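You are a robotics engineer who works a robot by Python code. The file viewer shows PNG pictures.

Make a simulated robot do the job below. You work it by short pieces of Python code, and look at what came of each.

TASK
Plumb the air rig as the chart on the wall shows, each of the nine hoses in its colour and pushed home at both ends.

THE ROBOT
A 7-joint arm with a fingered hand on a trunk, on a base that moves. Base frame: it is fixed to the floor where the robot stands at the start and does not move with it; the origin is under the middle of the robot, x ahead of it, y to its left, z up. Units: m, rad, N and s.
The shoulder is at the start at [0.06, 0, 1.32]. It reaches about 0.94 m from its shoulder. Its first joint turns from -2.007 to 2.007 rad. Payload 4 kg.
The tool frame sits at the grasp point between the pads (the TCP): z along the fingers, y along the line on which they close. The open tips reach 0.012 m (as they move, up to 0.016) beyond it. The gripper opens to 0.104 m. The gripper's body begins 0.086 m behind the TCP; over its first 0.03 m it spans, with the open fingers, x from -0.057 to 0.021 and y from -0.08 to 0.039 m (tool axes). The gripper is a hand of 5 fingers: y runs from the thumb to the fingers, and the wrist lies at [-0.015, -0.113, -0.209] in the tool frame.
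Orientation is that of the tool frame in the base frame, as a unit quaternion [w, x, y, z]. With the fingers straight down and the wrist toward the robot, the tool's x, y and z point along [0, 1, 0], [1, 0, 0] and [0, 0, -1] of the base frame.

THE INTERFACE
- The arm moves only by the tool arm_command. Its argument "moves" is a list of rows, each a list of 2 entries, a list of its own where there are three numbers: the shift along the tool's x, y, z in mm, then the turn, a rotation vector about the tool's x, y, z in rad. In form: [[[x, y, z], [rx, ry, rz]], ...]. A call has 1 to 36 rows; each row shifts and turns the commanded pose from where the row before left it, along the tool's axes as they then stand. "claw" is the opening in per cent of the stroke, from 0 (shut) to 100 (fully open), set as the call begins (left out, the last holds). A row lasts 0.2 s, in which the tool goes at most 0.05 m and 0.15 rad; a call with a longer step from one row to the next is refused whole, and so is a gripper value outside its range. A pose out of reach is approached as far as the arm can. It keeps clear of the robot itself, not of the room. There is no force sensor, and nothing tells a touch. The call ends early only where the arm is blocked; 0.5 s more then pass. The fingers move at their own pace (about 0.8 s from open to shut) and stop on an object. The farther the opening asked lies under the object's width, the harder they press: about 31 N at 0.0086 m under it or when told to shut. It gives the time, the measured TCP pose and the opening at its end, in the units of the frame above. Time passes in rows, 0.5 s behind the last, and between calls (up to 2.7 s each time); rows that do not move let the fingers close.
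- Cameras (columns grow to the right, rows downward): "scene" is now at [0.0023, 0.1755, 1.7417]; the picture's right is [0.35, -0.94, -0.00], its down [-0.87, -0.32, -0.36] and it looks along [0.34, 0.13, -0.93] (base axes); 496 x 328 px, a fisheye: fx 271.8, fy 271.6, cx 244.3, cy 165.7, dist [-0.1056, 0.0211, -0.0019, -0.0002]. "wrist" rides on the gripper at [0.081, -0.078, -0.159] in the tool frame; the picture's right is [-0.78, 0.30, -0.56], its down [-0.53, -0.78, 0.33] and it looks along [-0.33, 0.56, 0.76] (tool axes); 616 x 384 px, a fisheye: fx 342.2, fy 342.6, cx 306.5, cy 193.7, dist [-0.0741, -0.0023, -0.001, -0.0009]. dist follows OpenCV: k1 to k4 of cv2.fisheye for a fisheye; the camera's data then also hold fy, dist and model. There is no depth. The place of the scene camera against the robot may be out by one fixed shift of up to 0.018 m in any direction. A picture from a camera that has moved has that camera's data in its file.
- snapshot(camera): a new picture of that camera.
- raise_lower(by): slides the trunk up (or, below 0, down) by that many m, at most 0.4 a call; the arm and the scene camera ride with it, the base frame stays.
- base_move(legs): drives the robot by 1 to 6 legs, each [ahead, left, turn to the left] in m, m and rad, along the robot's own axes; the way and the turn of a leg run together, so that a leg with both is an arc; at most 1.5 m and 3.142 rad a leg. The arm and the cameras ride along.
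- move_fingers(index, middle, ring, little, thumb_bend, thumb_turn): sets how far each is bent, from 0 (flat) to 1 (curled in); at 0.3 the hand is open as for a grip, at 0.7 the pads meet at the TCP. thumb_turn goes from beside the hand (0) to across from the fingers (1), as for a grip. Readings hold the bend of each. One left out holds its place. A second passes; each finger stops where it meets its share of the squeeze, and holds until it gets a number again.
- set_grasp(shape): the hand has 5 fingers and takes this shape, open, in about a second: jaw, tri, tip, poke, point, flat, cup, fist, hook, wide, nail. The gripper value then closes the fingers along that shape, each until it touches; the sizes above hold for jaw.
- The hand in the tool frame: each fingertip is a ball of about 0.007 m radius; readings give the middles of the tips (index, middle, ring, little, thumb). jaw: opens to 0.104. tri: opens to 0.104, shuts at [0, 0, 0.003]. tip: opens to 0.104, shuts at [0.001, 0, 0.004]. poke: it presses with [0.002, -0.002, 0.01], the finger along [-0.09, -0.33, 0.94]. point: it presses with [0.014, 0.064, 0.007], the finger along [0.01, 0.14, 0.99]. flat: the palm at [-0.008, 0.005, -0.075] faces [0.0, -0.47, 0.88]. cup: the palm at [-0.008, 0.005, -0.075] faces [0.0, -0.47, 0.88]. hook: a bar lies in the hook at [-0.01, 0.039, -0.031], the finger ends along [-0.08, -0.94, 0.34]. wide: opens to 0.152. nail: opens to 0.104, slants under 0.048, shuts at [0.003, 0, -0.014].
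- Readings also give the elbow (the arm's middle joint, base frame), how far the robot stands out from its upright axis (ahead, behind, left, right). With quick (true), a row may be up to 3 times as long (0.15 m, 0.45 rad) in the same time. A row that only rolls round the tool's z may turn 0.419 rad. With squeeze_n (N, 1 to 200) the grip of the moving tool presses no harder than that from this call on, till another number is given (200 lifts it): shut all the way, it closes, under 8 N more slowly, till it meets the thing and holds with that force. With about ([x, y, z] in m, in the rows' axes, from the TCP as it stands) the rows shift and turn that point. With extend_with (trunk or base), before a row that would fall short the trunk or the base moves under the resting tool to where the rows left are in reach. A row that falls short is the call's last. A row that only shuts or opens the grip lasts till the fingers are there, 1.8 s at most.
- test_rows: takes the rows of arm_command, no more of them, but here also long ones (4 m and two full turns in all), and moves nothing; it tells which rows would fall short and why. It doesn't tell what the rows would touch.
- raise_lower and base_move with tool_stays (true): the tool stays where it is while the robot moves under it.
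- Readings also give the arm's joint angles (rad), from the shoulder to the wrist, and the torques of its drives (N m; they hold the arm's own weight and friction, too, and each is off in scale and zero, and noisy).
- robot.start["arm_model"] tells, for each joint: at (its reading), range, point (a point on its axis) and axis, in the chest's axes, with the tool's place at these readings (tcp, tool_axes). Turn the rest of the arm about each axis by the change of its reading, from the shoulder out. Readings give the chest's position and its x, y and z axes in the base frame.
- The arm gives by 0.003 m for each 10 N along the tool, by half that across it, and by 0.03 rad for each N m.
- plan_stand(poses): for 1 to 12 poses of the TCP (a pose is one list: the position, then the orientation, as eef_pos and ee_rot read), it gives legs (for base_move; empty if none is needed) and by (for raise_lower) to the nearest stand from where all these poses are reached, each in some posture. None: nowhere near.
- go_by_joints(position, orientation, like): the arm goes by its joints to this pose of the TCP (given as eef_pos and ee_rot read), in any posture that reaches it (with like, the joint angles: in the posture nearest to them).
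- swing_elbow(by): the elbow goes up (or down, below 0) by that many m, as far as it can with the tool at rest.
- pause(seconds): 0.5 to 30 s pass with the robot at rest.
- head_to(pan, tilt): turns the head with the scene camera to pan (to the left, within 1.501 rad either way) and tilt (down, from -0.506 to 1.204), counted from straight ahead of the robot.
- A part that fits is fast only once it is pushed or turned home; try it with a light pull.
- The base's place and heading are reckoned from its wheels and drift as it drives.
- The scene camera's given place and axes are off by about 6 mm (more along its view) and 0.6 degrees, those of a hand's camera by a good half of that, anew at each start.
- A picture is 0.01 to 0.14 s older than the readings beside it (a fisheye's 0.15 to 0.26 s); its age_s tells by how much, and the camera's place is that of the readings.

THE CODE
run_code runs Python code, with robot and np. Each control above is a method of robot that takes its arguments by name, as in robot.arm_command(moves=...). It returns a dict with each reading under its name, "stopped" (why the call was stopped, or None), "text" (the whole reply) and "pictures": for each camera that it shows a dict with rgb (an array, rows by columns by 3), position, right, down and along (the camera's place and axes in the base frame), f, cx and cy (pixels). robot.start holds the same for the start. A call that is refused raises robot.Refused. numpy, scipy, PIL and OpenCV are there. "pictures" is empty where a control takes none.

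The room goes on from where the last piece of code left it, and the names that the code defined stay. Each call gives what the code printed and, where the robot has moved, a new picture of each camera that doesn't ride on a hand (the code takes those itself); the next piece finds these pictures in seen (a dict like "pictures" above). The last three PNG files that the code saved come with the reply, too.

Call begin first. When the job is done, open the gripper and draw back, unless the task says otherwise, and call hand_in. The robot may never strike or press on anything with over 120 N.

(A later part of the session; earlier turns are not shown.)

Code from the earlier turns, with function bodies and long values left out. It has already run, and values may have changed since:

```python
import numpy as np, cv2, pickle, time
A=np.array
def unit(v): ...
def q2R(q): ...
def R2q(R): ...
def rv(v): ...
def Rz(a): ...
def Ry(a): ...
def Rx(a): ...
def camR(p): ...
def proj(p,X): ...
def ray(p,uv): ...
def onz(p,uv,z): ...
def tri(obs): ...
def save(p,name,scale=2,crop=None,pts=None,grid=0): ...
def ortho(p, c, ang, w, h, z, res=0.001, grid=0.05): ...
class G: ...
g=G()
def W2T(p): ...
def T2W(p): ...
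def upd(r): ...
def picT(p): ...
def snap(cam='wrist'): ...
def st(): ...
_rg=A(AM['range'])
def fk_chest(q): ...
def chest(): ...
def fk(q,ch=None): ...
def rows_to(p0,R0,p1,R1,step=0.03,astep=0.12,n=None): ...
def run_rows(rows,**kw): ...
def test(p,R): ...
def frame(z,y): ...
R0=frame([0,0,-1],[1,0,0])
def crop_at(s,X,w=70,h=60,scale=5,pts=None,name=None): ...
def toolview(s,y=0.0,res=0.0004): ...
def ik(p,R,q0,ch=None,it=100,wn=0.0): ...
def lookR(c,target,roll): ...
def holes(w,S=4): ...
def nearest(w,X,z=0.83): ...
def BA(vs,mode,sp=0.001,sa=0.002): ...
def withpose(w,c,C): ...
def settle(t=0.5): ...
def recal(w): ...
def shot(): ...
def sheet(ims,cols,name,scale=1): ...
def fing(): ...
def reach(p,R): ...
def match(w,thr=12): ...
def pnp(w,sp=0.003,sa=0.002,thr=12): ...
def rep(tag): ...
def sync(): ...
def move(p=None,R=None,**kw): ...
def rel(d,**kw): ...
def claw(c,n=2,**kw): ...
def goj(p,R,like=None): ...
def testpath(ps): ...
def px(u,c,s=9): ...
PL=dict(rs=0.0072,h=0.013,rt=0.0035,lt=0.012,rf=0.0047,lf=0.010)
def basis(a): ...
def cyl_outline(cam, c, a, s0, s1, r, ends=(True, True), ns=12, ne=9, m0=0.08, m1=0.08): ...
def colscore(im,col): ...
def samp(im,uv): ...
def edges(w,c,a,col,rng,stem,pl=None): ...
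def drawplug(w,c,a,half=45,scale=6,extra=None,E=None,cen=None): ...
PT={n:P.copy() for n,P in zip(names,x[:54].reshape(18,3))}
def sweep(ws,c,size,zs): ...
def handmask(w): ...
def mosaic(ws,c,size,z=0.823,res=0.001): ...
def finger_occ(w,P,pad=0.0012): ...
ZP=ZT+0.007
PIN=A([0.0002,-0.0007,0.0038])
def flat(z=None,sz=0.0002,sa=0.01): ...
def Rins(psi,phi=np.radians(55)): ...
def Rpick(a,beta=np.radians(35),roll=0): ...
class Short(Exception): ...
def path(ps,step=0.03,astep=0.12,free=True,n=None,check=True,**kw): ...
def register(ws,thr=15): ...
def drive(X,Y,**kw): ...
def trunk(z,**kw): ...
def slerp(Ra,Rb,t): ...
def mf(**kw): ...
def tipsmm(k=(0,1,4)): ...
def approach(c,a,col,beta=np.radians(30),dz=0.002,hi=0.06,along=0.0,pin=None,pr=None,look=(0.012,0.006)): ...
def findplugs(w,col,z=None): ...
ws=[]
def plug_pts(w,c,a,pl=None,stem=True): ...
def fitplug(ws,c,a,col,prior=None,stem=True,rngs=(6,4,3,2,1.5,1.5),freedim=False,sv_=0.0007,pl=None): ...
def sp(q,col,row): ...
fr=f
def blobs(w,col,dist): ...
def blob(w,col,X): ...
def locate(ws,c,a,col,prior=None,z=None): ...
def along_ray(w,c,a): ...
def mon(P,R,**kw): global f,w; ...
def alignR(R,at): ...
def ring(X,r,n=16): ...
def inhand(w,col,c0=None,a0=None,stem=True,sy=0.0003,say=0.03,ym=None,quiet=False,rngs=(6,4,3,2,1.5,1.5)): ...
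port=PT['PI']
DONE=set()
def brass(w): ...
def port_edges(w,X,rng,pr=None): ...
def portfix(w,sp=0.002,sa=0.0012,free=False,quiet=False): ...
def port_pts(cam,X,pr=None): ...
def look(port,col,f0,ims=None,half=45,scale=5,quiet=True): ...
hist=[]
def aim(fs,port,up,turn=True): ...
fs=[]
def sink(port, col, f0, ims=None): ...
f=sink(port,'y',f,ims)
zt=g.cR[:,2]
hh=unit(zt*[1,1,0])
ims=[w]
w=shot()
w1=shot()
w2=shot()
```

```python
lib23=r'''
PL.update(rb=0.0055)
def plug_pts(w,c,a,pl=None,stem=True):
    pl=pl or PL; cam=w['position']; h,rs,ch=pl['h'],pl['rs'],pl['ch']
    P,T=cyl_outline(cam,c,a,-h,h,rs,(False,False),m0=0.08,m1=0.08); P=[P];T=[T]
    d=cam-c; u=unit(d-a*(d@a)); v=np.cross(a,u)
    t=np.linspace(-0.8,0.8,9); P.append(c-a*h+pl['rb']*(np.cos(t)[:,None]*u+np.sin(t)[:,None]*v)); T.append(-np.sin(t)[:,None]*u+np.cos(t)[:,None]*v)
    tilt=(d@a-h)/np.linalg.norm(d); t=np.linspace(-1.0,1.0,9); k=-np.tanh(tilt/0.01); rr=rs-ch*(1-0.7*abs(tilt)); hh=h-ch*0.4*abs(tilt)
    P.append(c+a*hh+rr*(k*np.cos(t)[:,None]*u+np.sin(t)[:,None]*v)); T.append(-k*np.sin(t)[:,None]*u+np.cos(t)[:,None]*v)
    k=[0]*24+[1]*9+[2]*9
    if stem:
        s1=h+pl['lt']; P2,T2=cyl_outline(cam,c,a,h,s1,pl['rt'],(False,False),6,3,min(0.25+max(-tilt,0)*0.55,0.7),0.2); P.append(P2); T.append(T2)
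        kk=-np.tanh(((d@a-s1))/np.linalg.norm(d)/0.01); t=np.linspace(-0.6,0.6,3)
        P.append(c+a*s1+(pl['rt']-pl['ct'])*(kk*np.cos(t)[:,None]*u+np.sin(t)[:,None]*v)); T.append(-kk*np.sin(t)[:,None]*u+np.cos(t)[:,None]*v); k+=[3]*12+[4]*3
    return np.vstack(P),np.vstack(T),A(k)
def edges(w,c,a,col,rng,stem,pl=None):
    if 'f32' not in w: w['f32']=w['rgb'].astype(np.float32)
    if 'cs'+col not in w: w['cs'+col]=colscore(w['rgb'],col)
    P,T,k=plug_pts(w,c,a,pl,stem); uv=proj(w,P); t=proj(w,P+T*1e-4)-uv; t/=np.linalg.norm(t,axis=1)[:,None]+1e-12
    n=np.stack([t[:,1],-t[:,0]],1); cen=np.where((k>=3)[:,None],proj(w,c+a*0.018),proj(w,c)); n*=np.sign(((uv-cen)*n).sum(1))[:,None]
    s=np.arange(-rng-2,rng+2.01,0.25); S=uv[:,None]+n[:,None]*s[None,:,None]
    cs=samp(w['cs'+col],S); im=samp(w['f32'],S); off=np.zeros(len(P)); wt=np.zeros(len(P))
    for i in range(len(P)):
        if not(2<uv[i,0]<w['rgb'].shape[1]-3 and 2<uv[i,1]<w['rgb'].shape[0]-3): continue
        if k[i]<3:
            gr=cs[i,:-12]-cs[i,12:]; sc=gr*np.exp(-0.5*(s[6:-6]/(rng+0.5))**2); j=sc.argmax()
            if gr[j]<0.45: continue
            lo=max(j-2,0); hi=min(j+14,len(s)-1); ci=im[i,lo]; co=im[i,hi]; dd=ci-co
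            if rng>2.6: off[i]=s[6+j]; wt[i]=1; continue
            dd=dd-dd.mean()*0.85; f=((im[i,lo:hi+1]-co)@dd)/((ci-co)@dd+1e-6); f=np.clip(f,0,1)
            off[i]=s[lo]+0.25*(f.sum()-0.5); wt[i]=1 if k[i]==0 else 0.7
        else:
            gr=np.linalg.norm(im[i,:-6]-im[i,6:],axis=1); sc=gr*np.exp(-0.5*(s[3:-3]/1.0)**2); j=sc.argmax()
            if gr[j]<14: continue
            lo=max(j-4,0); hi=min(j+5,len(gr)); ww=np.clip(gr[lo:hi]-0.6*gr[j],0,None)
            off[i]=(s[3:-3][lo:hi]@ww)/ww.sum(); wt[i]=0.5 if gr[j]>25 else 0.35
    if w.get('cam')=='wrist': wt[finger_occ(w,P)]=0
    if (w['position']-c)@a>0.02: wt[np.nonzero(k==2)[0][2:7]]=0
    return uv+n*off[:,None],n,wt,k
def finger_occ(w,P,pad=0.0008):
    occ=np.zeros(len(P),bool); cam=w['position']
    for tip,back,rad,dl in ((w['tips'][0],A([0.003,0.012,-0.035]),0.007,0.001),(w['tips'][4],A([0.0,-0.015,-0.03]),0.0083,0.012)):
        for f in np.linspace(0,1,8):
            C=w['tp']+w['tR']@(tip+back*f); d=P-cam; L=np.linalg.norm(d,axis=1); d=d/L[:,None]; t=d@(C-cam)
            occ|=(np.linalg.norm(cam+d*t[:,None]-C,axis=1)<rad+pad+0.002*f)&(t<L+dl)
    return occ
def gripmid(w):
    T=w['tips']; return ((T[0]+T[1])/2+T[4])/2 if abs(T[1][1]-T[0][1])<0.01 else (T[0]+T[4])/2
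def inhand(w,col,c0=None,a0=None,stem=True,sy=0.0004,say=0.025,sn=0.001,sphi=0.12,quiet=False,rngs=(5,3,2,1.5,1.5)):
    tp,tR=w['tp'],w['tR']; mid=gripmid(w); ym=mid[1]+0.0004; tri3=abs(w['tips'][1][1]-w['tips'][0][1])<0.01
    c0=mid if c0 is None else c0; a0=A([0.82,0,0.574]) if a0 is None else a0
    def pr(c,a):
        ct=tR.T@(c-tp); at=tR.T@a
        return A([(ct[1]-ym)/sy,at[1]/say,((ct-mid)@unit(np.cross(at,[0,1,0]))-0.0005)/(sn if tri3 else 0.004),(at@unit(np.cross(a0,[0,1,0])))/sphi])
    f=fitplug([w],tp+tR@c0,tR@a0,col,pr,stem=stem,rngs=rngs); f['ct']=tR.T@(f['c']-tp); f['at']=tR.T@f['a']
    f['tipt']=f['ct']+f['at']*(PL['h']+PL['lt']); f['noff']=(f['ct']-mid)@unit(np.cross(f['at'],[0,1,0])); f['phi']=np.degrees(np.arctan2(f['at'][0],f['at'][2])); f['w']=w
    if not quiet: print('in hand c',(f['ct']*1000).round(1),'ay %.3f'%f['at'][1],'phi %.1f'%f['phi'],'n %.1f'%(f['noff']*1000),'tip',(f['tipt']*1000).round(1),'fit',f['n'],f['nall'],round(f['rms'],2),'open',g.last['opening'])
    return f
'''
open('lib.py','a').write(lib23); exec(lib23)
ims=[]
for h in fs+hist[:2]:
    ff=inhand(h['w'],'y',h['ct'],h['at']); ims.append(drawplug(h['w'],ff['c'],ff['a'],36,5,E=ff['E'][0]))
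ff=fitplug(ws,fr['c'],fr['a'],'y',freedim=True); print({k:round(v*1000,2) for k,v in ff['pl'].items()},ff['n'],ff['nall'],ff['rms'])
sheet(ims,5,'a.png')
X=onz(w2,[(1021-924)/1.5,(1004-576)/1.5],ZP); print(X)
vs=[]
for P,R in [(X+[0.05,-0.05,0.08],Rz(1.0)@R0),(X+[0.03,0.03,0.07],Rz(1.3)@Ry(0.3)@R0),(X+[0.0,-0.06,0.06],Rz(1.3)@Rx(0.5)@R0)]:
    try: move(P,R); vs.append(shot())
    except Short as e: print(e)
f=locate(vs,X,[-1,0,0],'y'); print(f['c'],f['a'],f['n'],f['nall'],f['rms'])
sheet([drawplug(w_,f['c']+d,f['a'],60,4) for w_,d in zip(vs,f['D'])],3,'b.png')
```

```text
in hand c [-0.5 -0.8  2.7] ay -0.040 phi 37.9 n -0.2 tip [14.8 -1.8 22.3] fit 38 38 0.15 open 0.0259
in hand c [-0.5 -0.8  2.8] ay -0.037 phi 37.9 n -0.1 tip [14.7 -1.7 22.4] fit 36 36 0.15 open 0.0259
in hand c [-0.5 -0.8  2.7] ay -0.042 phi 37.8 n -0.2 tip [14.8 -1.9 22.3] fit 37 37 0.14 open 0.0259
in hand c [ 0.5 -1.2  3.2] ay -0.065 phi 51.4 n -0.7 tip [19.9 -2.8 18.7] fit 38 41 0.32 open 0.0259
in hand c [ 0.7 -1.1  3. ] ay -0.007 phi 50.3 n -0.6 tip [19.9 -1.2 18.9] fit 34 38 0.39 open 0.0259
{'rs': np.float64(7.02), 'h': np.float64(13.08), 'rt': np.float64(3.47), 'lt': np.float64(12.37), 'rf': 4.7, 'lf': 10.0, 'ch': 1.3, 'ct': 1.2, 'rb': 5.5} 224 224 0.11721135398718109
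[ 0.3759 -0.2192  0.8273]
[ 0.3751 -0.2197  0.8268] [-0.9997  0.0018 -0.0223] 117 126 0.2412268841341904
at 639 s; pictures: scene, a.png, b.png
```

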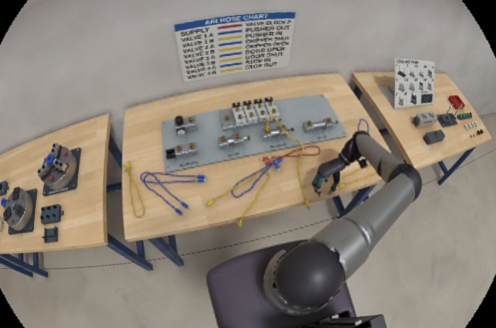

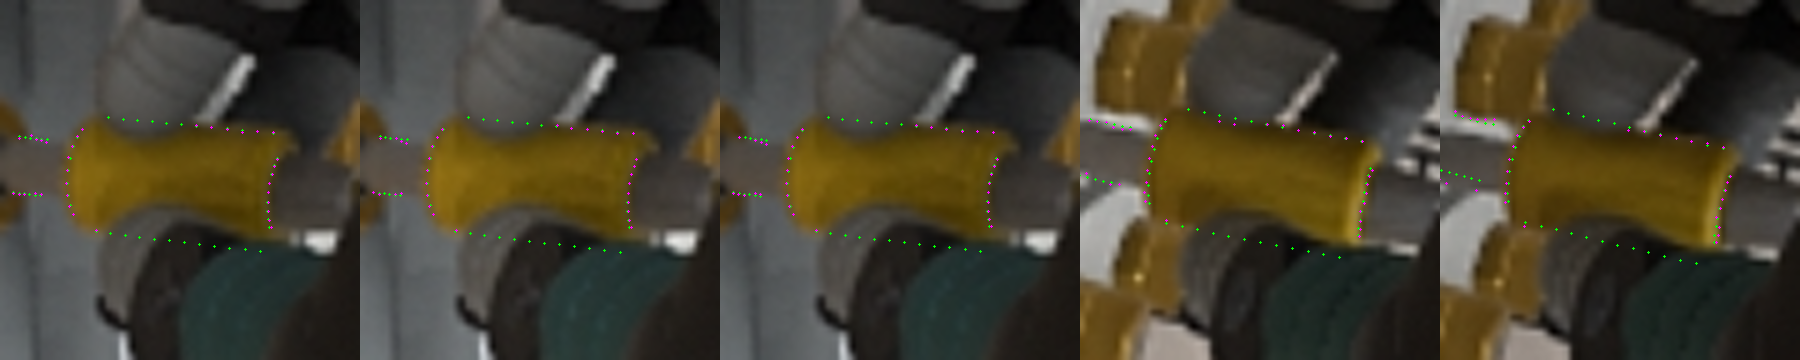

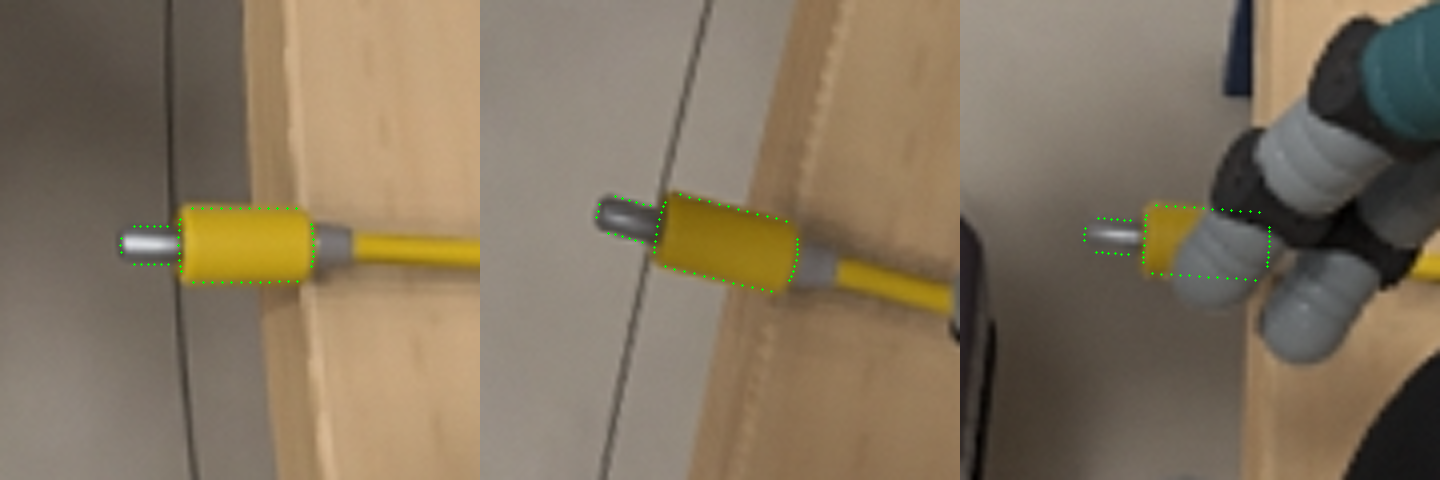

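```python
lib24=r'''
PL.update(h=0.013,lt=0.0123)
XE=0.387
def shape(s):
    if g.last['shape']!=s: upd(robot.set_grasp(shape=s))
def pinch(c,a,col,beta=np.radians(10),dz=0.0017,op=22,sq=12,hi=0.06,along=0.0,ims=None,flip=False,yoff=0.0,z=None,tilt=False):
    # two-finger pinch on a lying plug; flip: the tip points to the little finger's side
    c=A(c,float); a=unit(a); sg=-1 if flip else 1; z=c[2] if z is None else z; ims=[] if ims is None else ims
    pin=PIN+A([0,yoff,0]); R=Rpick(sg*a,beta); p=c+a*along-R@pin
    path([(p+[0,0,hi],R)]); shape('tip'); claw(op,2); move(p+[0,0,0.016],R,step=0.02)
    az=a[2]; pr=(lambda cc,aa:A([(cc[2]-z)/0.0002,(aa[2]-az)/0.01]))
    for k in range(2):
        w=shot(); f=fitplug([w],c,a,col,pr,rngs=(7,5,3,2,1.5,1.5)); 
        if f['n']<18 or f['rms']>0.5: f=locate([w],c,a,col,pr,z=z)
        ims.append(drawplug(w,f['c'],f['a'],50,3,E=f['E'][0])); print('plug',f['c'],f['a'].round(3),f['n'],f['nall'],round(f['rms'],2))
        if f['n']<16 or np.linalg.norm(f['c']-c)>0.012: sheet(ims+[w],3,'a.png'); raise Short('bad fit')
        c=f['c'].copy(); c[2]=z; a=unit(f['a']*[1,1,1 if tilt else 0]); R=Rpick(sg*a,beta); p=c+a*along-R@pin
        move(p+[0,0,[0.006,dz][k]],R,free=k==0,step=0.01)
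    claw(0,4,squeeze_n=sq); w=shot(); f=inhand(w,col,R.T@(c-p-[0,0,dz])*[1,0,1]+[0,-0.002,0],R.T@a,say=0.15,sphi=0.03,rngs=(8,5,3,2,1.5)); ims.append(drawplug(w,f['c'],f['a'],50,3)); print(tipsmm())
    return f
def held(f,col,ims=None,**kw):
    w=shot(); f=inhand(w,col,f['ct'],f['at'],**kw)
    if ims is not None: ims.append(drawplug(w,f['c'],f['a'],50,3))
    T=A(g.last['fingertips'])
    if T[0][1]-T[4][1]<0.016 or f['n']<6:
        if ims is not None: sheet(ims,6,'a.png')
        raise Short('lost? tips %s'%tipsmm())
    return f
'''
open('lib.py','a').write(lib24); exec(lib24)
ims=[]; f=pinch(f['c'],f['a'],'y',dz=0.0005,ims=ims)
rel([-0.035,0,0.002],step=0.008); f=held(f,'y',ims,say=0.15); rel([0,0,-0.005]); claw(30,4); rel([-0.01,0,0.05]); settle(2)
shape('tri'); claw(24)
X=A([0.365,-0.22,0.80]); vs=[]
for R in [Rins(0.0,np.radians(30)),Rins(-0.7,np.radians(30))]:
    move(X+[0,0,0.045]-R[:,2]*0.03+R[:,1]*0.025,R); vs.append(shot())
sheet(ims,6,'a.png'); sheet(vs,2,'b.png',1.5)
```

```text
plug [ 0.3754 -0.2186  0.8267] [-1.     0.005 -0.024] 33 36 0.3
plug [ 0.3748 -0.2181  0.8267] [-1.     0.01  -0.024] 32 36 0.28
in hand c [-0.9  1.4  5.2] ay -0.018 phi 80.2 n 1.8 tip [24.   1.   9.5] fit 25 31 0.33 open 0.0117
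[[0.2, 13.0, 3.6], [-8.3, -2.8, -57.9], [-0.1, -11.0, 3.5]]
in hand c [-0.1  1.5  5.6] ay -0.034 phi 90.2 n 2.5 tip [25.2  0.6  5.5] fit 26 26 0.14 open 0.0118
at 665 s; pictures: scene, a.png, b.png
```

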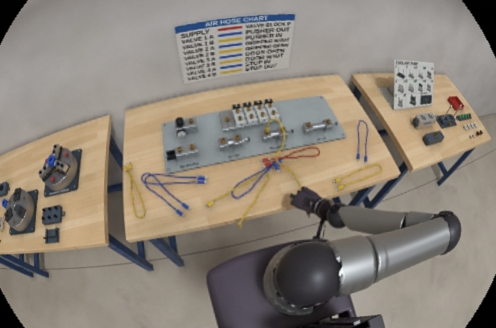

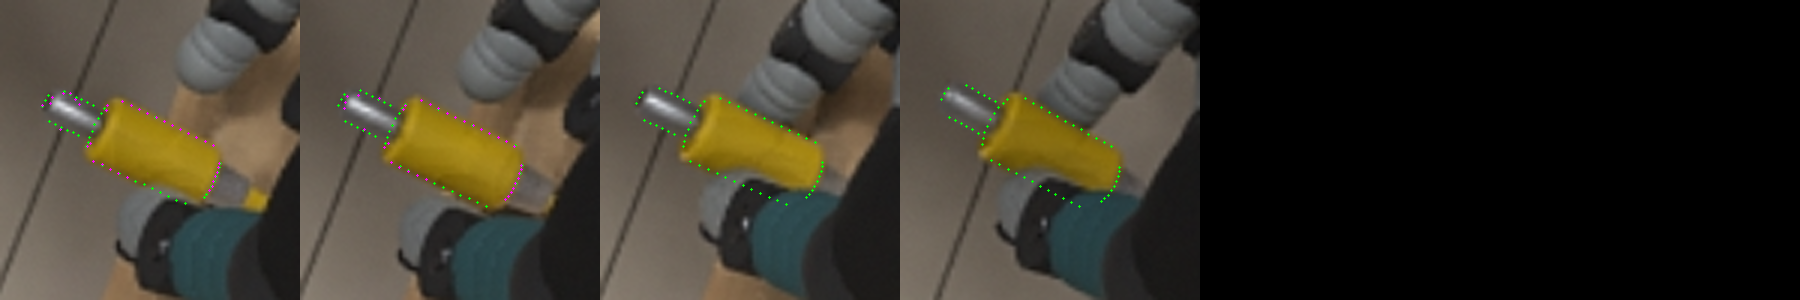

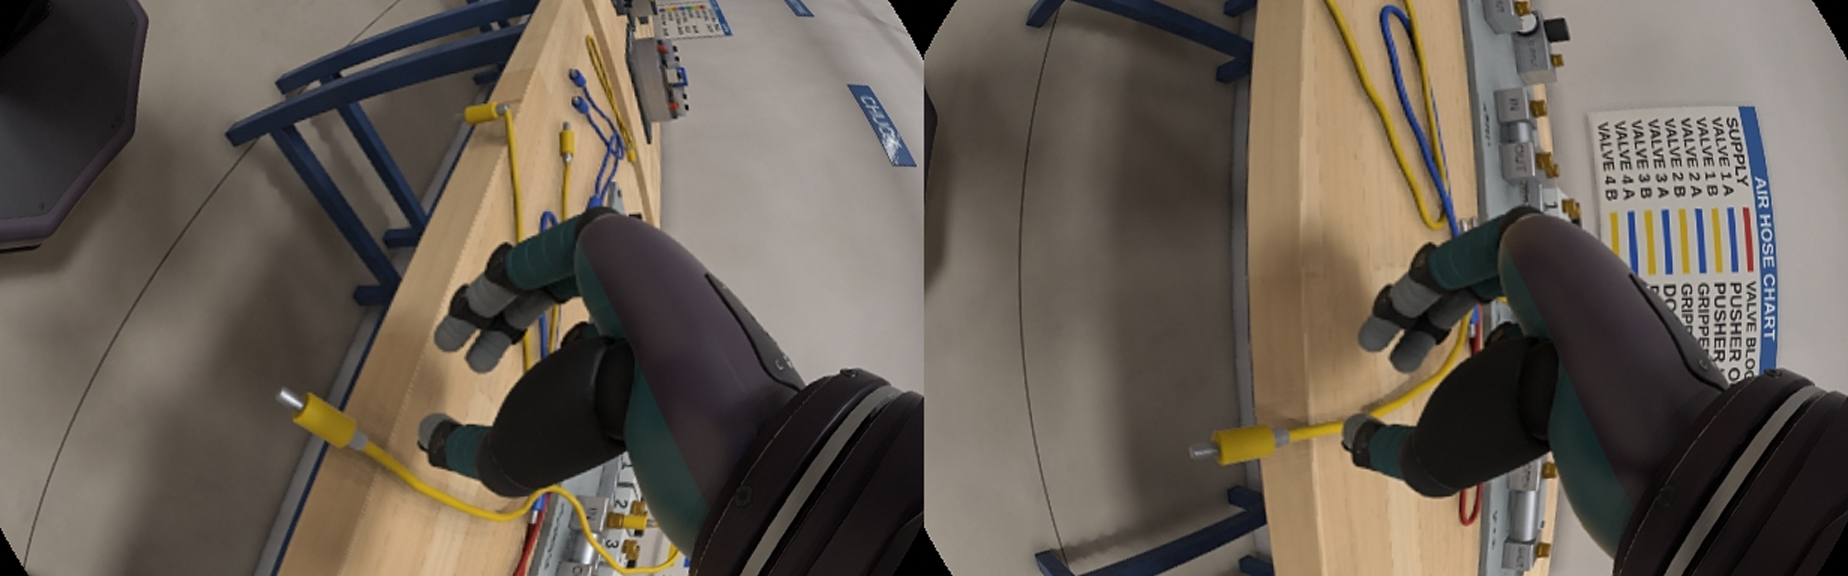

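```python
c,e=tri([(vs[0],A([326,420])/1.5),(vs[1],A([1246-924,444])/1.5)]); t,e2=tri([(vs[0],A([282,393])/1.5),(vs[1],A([1191-924,453])/1.5)]); print(c,e,t,e2)
f=fitplug(vs,c,t-c,'y'); print(f['c'],f['a'],f['n'],f['nall'],f['rms'])
sheet([drawplug(w_,f['c']+d,f['a'],60,4) for w_,d in zip(vs,f['D'])],3,'b.png')
```

```text
[ 0.348  -0.2182  0.8142] [0.8, 0.8] [ 0.3247 -0.2184  0.8053] [1.1, 1.1]
[ 0.3481 -0.2183  0.8126] [-0.943   0.0023 -0.3328] 86 93 0.25825167004171323
at 665 s; pictures: b.png
```

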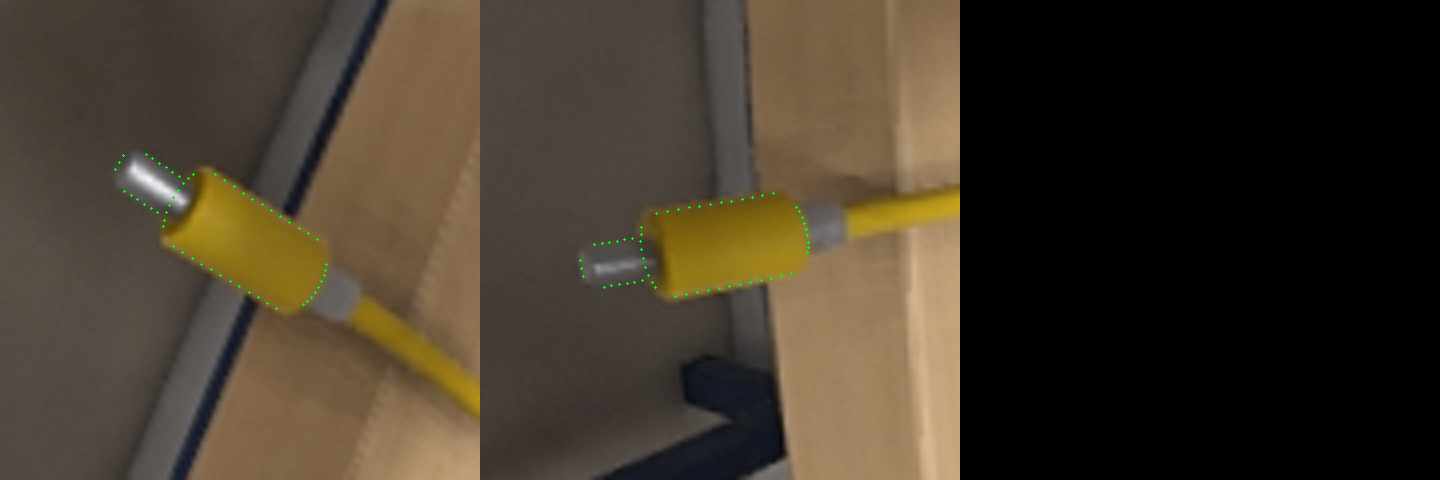

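```python
lib25=r'''
PG=A([0.0,-0.001,0.003])
def along_ray(w,c,a):
    d=unit(c-w['position']); return lambda cc,aa:np.r_[((cc-c)@d)/0.0004,((aa-a)@d)/0.005]
def grab3(c,a,col,R=None,views=(),ims=None,phi=61,sq=15,op=23):
    ims=[] if ims is None else ims; c=A(c,float); a=unit(a)
    mk=(lambda a:Rpick(a,np.radians(90-phi))) if R is None else (lambda a:R)
    Rg=mk(a); p=c-Rg@PG
    path([(p-Rg[:,2]*0.05+[0,0,0.01],Rg)]); shape('tri'); claw(op,2); mf(ring=1,little=1)
    move(p-Rg[:,2]*0.022+Rg[:,1]*0.004,Rg,step=0.015); w1=shot(); move(p-Rg[:,2]*0.011,Rg,step=0.015); w2=shot()
    f=fitplug(list(views)+[w1,w2],c,a,col,None if len(views) else along_ray(w2,c,a)); print('plug',f['c'],f['a'].round(3),f['n'],f['nall'],round(f['rms'],2),(f['D'][-2:]*1000).round(1).tolist())
    ims.append(drawplug(w2,f['c']+f['D'][-1],f['a'],50,3))
    if np.linalg.norm(f['c']-c)>0.005 or f['rms']>0.45: sheet(ims,6,'a.png'); raise Short('plug moved')
    c=f['c']+f['D'][-2:].mean(0); a=f['a']; Rg=mk(a); p=c-Rg@PG
    move(p,Rg,step=0.006); w=shot(); f=fitplug([w],c,a,col,along_ray(w,c,a)); ct=w['tR'].T@(f['c']-w['tp']); print('pre',(ct*1000).round(1),((f['c']-c)*1000).round(1),f['n'])
    ims.append(drawplug(w,f['c'],f['a'],50,3))
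    if np.linalg.norm(f['c']-c)>0.0035 or f['n']<15: sheet(ims,6,'a.png'); raise Short('plug pushed')
    ax=(ct-PG)@(Rg.T@a)
    if abs(ax)>0.0012: rel(a*ax*0.8)
    claw(0,5,squeeze_n=sq); f=dict(ct=PG,at=Rg.T@a); f=held(f,col,ims); print(tipsmm()); return f
'''
open('lib.py','a').write(lib25); exec(lib25)
ims=[]; f=grab3(f['c'],f['a'],'y',views=vs,ims=ims)
rel([0.01,0,0.05],step=0.015); f=held(f,'y',ims)
sheet(ims,6,'a.png'); st()
```

```text
plug [ 0.3492 -0.2187  0.8117] [-0.933  0.001 -0.361] 169 177 0.23 [[0.6, -0.3, -0.2], [-0.1, -0.4, 0.1]]
pre [-0.1 -1.5  3.6] [ 0.5 -0.8 -0.2] 47
in hand c [-0.9 -0.9  3.8] ay -0.042 phi 55.1 n -0.3 tip [19.8 -2.  18.3] fit 37 37 0.26 open 0.0077
[[6.9, 10.2, 4.1], [-8.2, 11.2, 5.0], [-1.4, -12.9, 3.6]]
in hand c [-0.5 -1.   3.7] ay -0.031 phi 55.5 n -0.2 tip [20.4 -1.8 18. ] fit 33 34 0.22 open 0.0077
t 677.4 p [ 0.3586 -0.218   0.8641] x [-0.991  0.001  0.135] y [ 0.001  1.    -0.   ] z [-0.135  0.    -0.991] open 0.0077 
 q [ 1.288  1.595  0.74   1.368 -0.616  1.038 -2.018] tq [0.21, -18.51, 5.14, -0.51, 0.57, 0.57, 0.0] elbow [ 0.1622 -0.334   1.326 ]
at 677 s; pictures: scene, a.png
```

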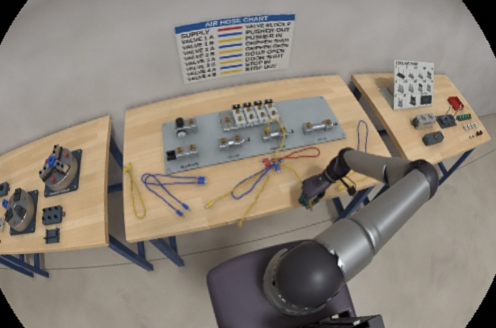

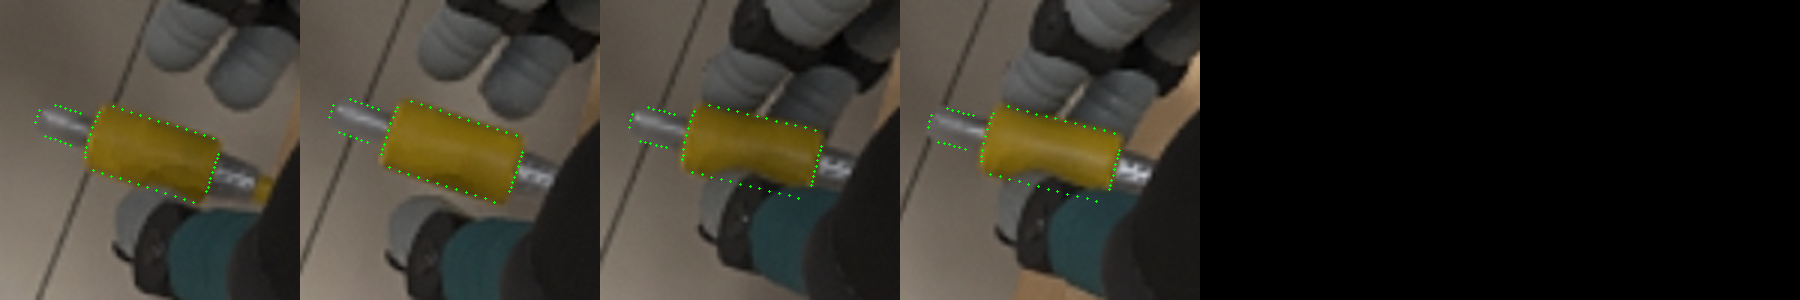

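```python
def feas(p,R,b,q0=None):
    ch=(A(b,float),np.eye(3)); best=None
    for q_ in ([q0] if q0 is not None else [g.q,A([0.3,1.2,0.3,1.3,0,0.5,-1.5]),A([0.3,1.2,0.3,1.3,-1.5,-0.5,1.0])]):
        q,e=ik(A(p,float),R,q_,ch,wn=0.2); m=np.min(np.minimum(q-_rg[:,0],_rg[:,1]-q))
        if e<1e-3 and (best is None or m>best[1]): best=(q,m)
    return best
for b in [(0.0,0,1.2),(0.1,-0.15,1.25),(0.2,-0.2,1.25),(0.2,-0.3,1.25)]:
    for psi in [-0.7,0,0.5,0.9]:
        r_=[feas(PT[n]+[0,0,0.015],Rins(psi,np.radians(35)),b,g.q) for n in ['1B','4B']]
        print(b,psi,[None if x is None else (x[0].round(1).tolist(),round(x[1],2)) for x in r_])
ims=[]
move([0.42,-0.17,0.96],slerp(g.cR,Rins(0,np.radians(55)),0.5),step=0.02,astep=0.1); f=held(f,'y',ims)
move([0.50,-0.08,1.02],Rins(0,np.radians(50)),step=0.02,astep=0.1); f=held(f,'y',ims)
sheet(ims+[f['w']],3,'a.png'); save(snap('scene'),'b.png',6,(150,90,420,250))
```

```text
(0.0, 0, 1.2) -0.7 [([0.3, 1.5, 0.7, 0.6, -0.6, 0.3, -1.2], np.float64(0.61)), None]
(0.0, 0, 1.2) 0 [None, None]
(0.0, 0, 1.2) 0.5 [None, None]
(0.0, 0, 1.2) 0.9 [None, None]
(0.1, -0.15, 1.25) -0.7 [([-0.0, 1.3, 0.1, 1.2, -0.0, -0.2, -1.0], np.float64(1.16)), ([0.4, 1.3, 0.5, 1.2, -0.5, -0.1, -1.1], np.float64(1.16))]
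(0.1, -0.15, 1.25) 0 [([0.5, 1.7, 1.3, 1.0, -0.8, 0.6, -1.8], np.float64(0.93)), ([0.7, 1.8, 1.4, 0.8, -0.8, 0.8, -2.1], np.float64(0.76))]
(0.1, -0.15, 1.25) 0.5 [([0.3, 1.8, 1.4, 0.4, -0.6, 1.2, -2.5], np.float64(0.34)), None]
(0.1, -0.15, 1.25) 0.9 [None, None]
(0.2, -0.2, 1.25) -0.7 [([-0.1, 1.1, 0.2, 1.6, 0.2, -0.4, -1.2], np.float64(1.08)), ([0.3, 1.2, 0.4, 1.6, -0.2, -0.4, -1.2], np.float64(1.02))]
(0.2, -0.2, 1.25) 0 [([0.6, 1.5, 1.0, 1.4, -0.9, 0.2, -1.4], np.float64(1.2)), ([0.9, 1.7, 1.3, 1.4, -1.0, 0.5, -1.8], np.float64(0.99))]
(0.2, -0.2, 1.25) 0.5 [([0.6, 1.8, 1.4, 1.1, -0.9, 0.9, -2.1], np.float64(0.88)), ([0.8, 1.8, 1.5, 1.0, -0.9, 1.2, -2.3], np.float64(0.66))]
(0.2, -0.2, 1.25) 0.9 [([0.4, 1.8, 1.5, 0.8, -0.8, 1.3, -2.5], np.float64(0.48)), ([0.6, 1.8, 1.5, 0.6, -0.8, 1.6, -2.8], np.float64(0.25))]
(0.2, -0.3, 1.25) -0.7 [([-0.5, 1.2, 0.0, 1.4, 0.5, -0.4, -1.2], np.float64(1.22)), ([0.0, 1.1, 0.2, 1.6, 0.1, -0.4, -1.2], np.float64(1.03))]
(0.2, -0.3, 1.25) 0 [([0.3, 1.4, 0.8, 1.4, -0.8, 0.0, -1.3], np.float64(1.27)), ([0.7, 1.6, 1.1, 1.4, -1.0, 0.3, -1.6], np.float64(1.12))]
(0.2, -0.3, 1.25) 0.5 [([0.4, 1.8, 1.4, 1.1, -0.9, 0.8, -2.0], np.float64(0.91)), ([0.7, 1.8, 1.5, 1.1, -0.9, 1.0, -2.2], np.float64(0.82))]
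(0.2, -0.3, 1.25) 0.9 [([0.2, 1.8, 1.5, 0.7, -0.8, 1.2, -2.4], np.float64(0.56)), ([0.5, 1.8, 1.5, 0.7, -0.8, 1.4, -2.6], np.float64(0.41))]
in hand c [-0.3 -1.3  3.6] ay -0.021 phi 56.7 n 0.0 tip [20.8 -1.8 17.5] fit 43 45 0.24 open 0.0077
in hand c [-0.9 -0.9  4.7] ay 0.002 phi 53.7 n 1.2 tip [19.5 -0.9 19.6] fit 38 38 0.14 open 0.0074
at 684 s; pictures: scene, a.png, b.png
```

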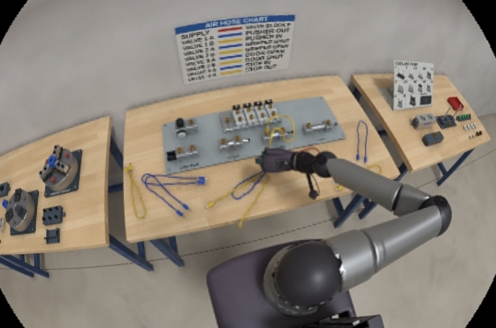

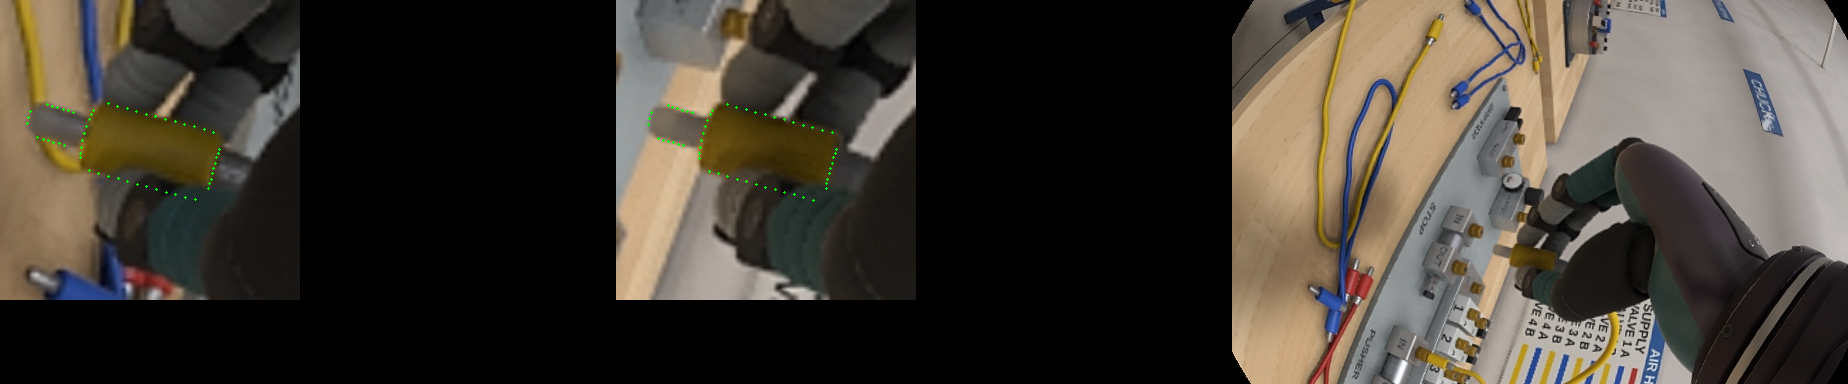

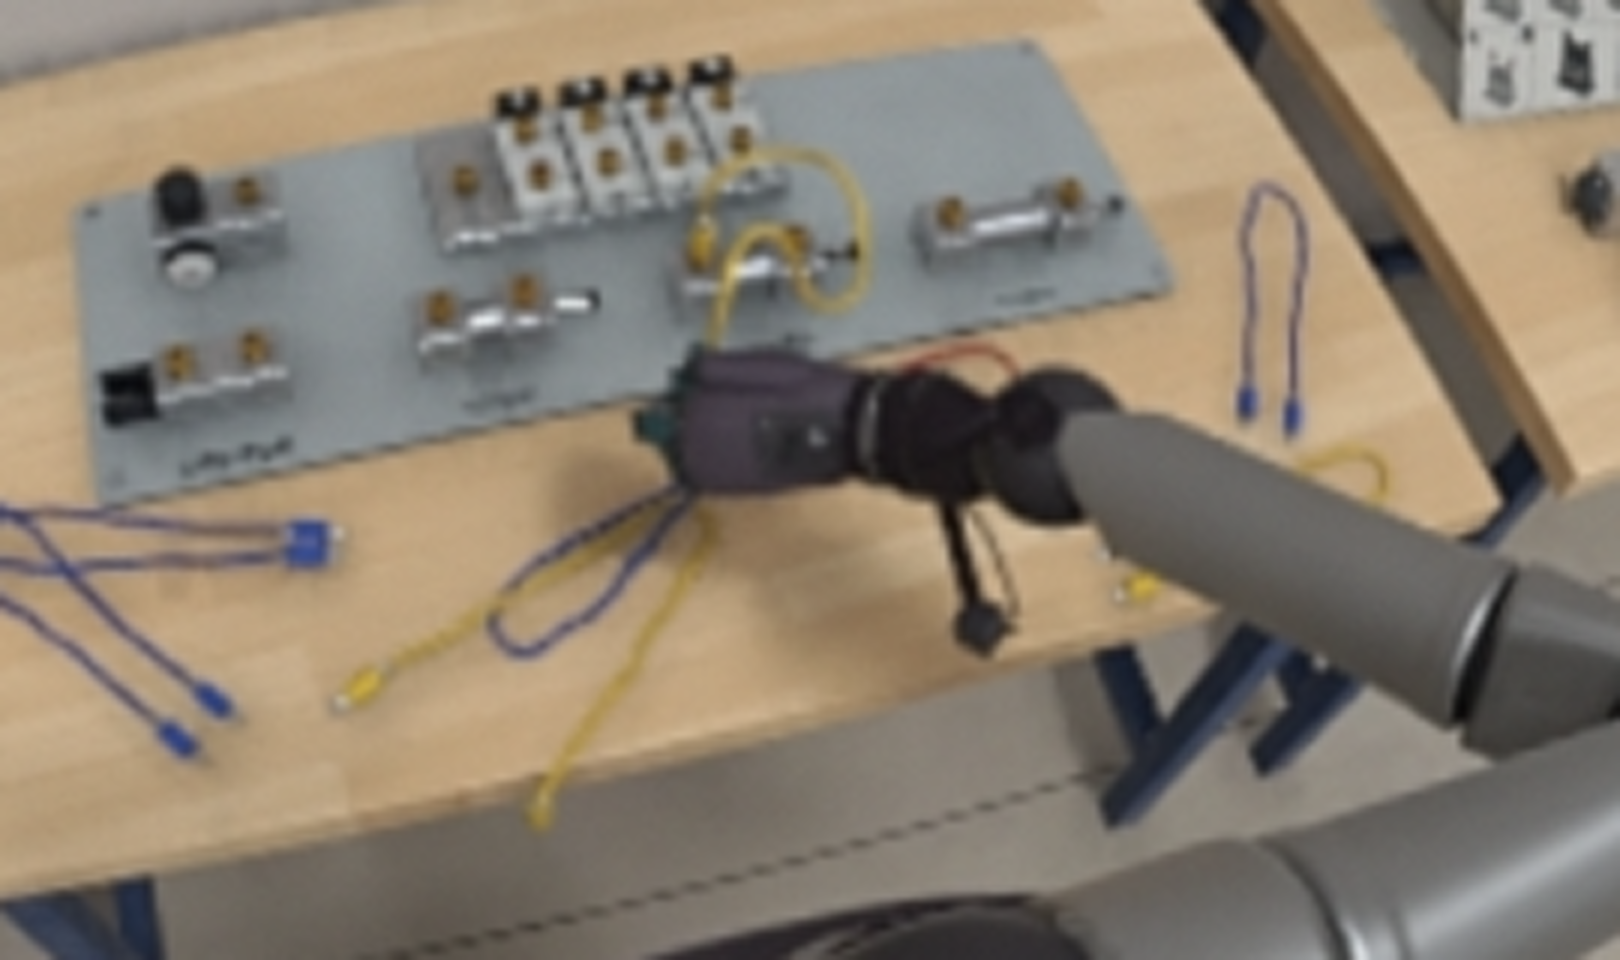

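```python
ims=[]
move([0.62,0.12,1.04],Rins(0,np.radians(50))); f=held(f,'y',ims)
drive(0.17,-0.1); f=held(f,'y',ims)
trunk(1.27); st()
port=PT['1B']; R=alignR(Rins(0.2,np.radians(f['phi'])),f['at'])
move(port+[0.02,0.03,0.07]-R@f['tipt'],R,step=0.02); f=held(f,'y',ims); save(f['w'],'a.png',2); w=portfix(f['w'])
sheet(ims,6,'c.png'); save(snap('scene'),'b.png',6,(150,70,420,230)); st()
```

```text
in hand c [-0.3 -1.   4. ] ay -0.012 phi 47.4 n 0.7 tip [18.3 -1.4 21.1] fit 38 40 0.2 open 0.0066
chest [ 0.1687 -0.1017  1.3364]
in hand c [-0.4 -1.3  3.7] ay 0.038 phi 44.4 n 1.0 tip [17.3 -0.3 21.8] fit 39 39 0.16 open 0.0083
t 694.0 p [0.783  0.0178 0.9719] x [-0.643 -0.004 -0.766] y [-0.006  1.     0.   ] z [ 0.766  0.005 -0.643] open 0.0083 
 q [ 0.717  1.372  0.916  1.815 -0.52  -0.232 -1.962] tq [0.47, -16.85, 7.07, -0.79, -0.14, -0.66, -0.02] elbow [ 0.487  -0.3256  1.3383]
in hand c [-0.4 -1.3  3.4] ay 0.019 phi 43.0 n 0.4 tip [16.9 -0.9 21.9] fit 37 37 0.16 open 0.0078
portfix 56 70 [-2.6  2.4  2.5 -0.2  0.4  0.9 -0.4  0.1] sd [0.2 0.2 0.4]
t 697.0 p [ 0.8791 -0.0298  0.9882] x [-0.697 -0.167 -0.697] y [-0.199  0.979 -0.036] z [ 0.689  0.114 -0.716] open 0.0078 
 q [ 0.733  1.559  1.204  1.314 -0.613  0.483 -2.112] tq [0.32, -20.13, 8.23, -0.73, 0.47, -0.45, 0.02] elbow [ 0.4857 -0.3377  1.2737]
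at 697 s; pictures: scene, a.png, c.png, b.png
```

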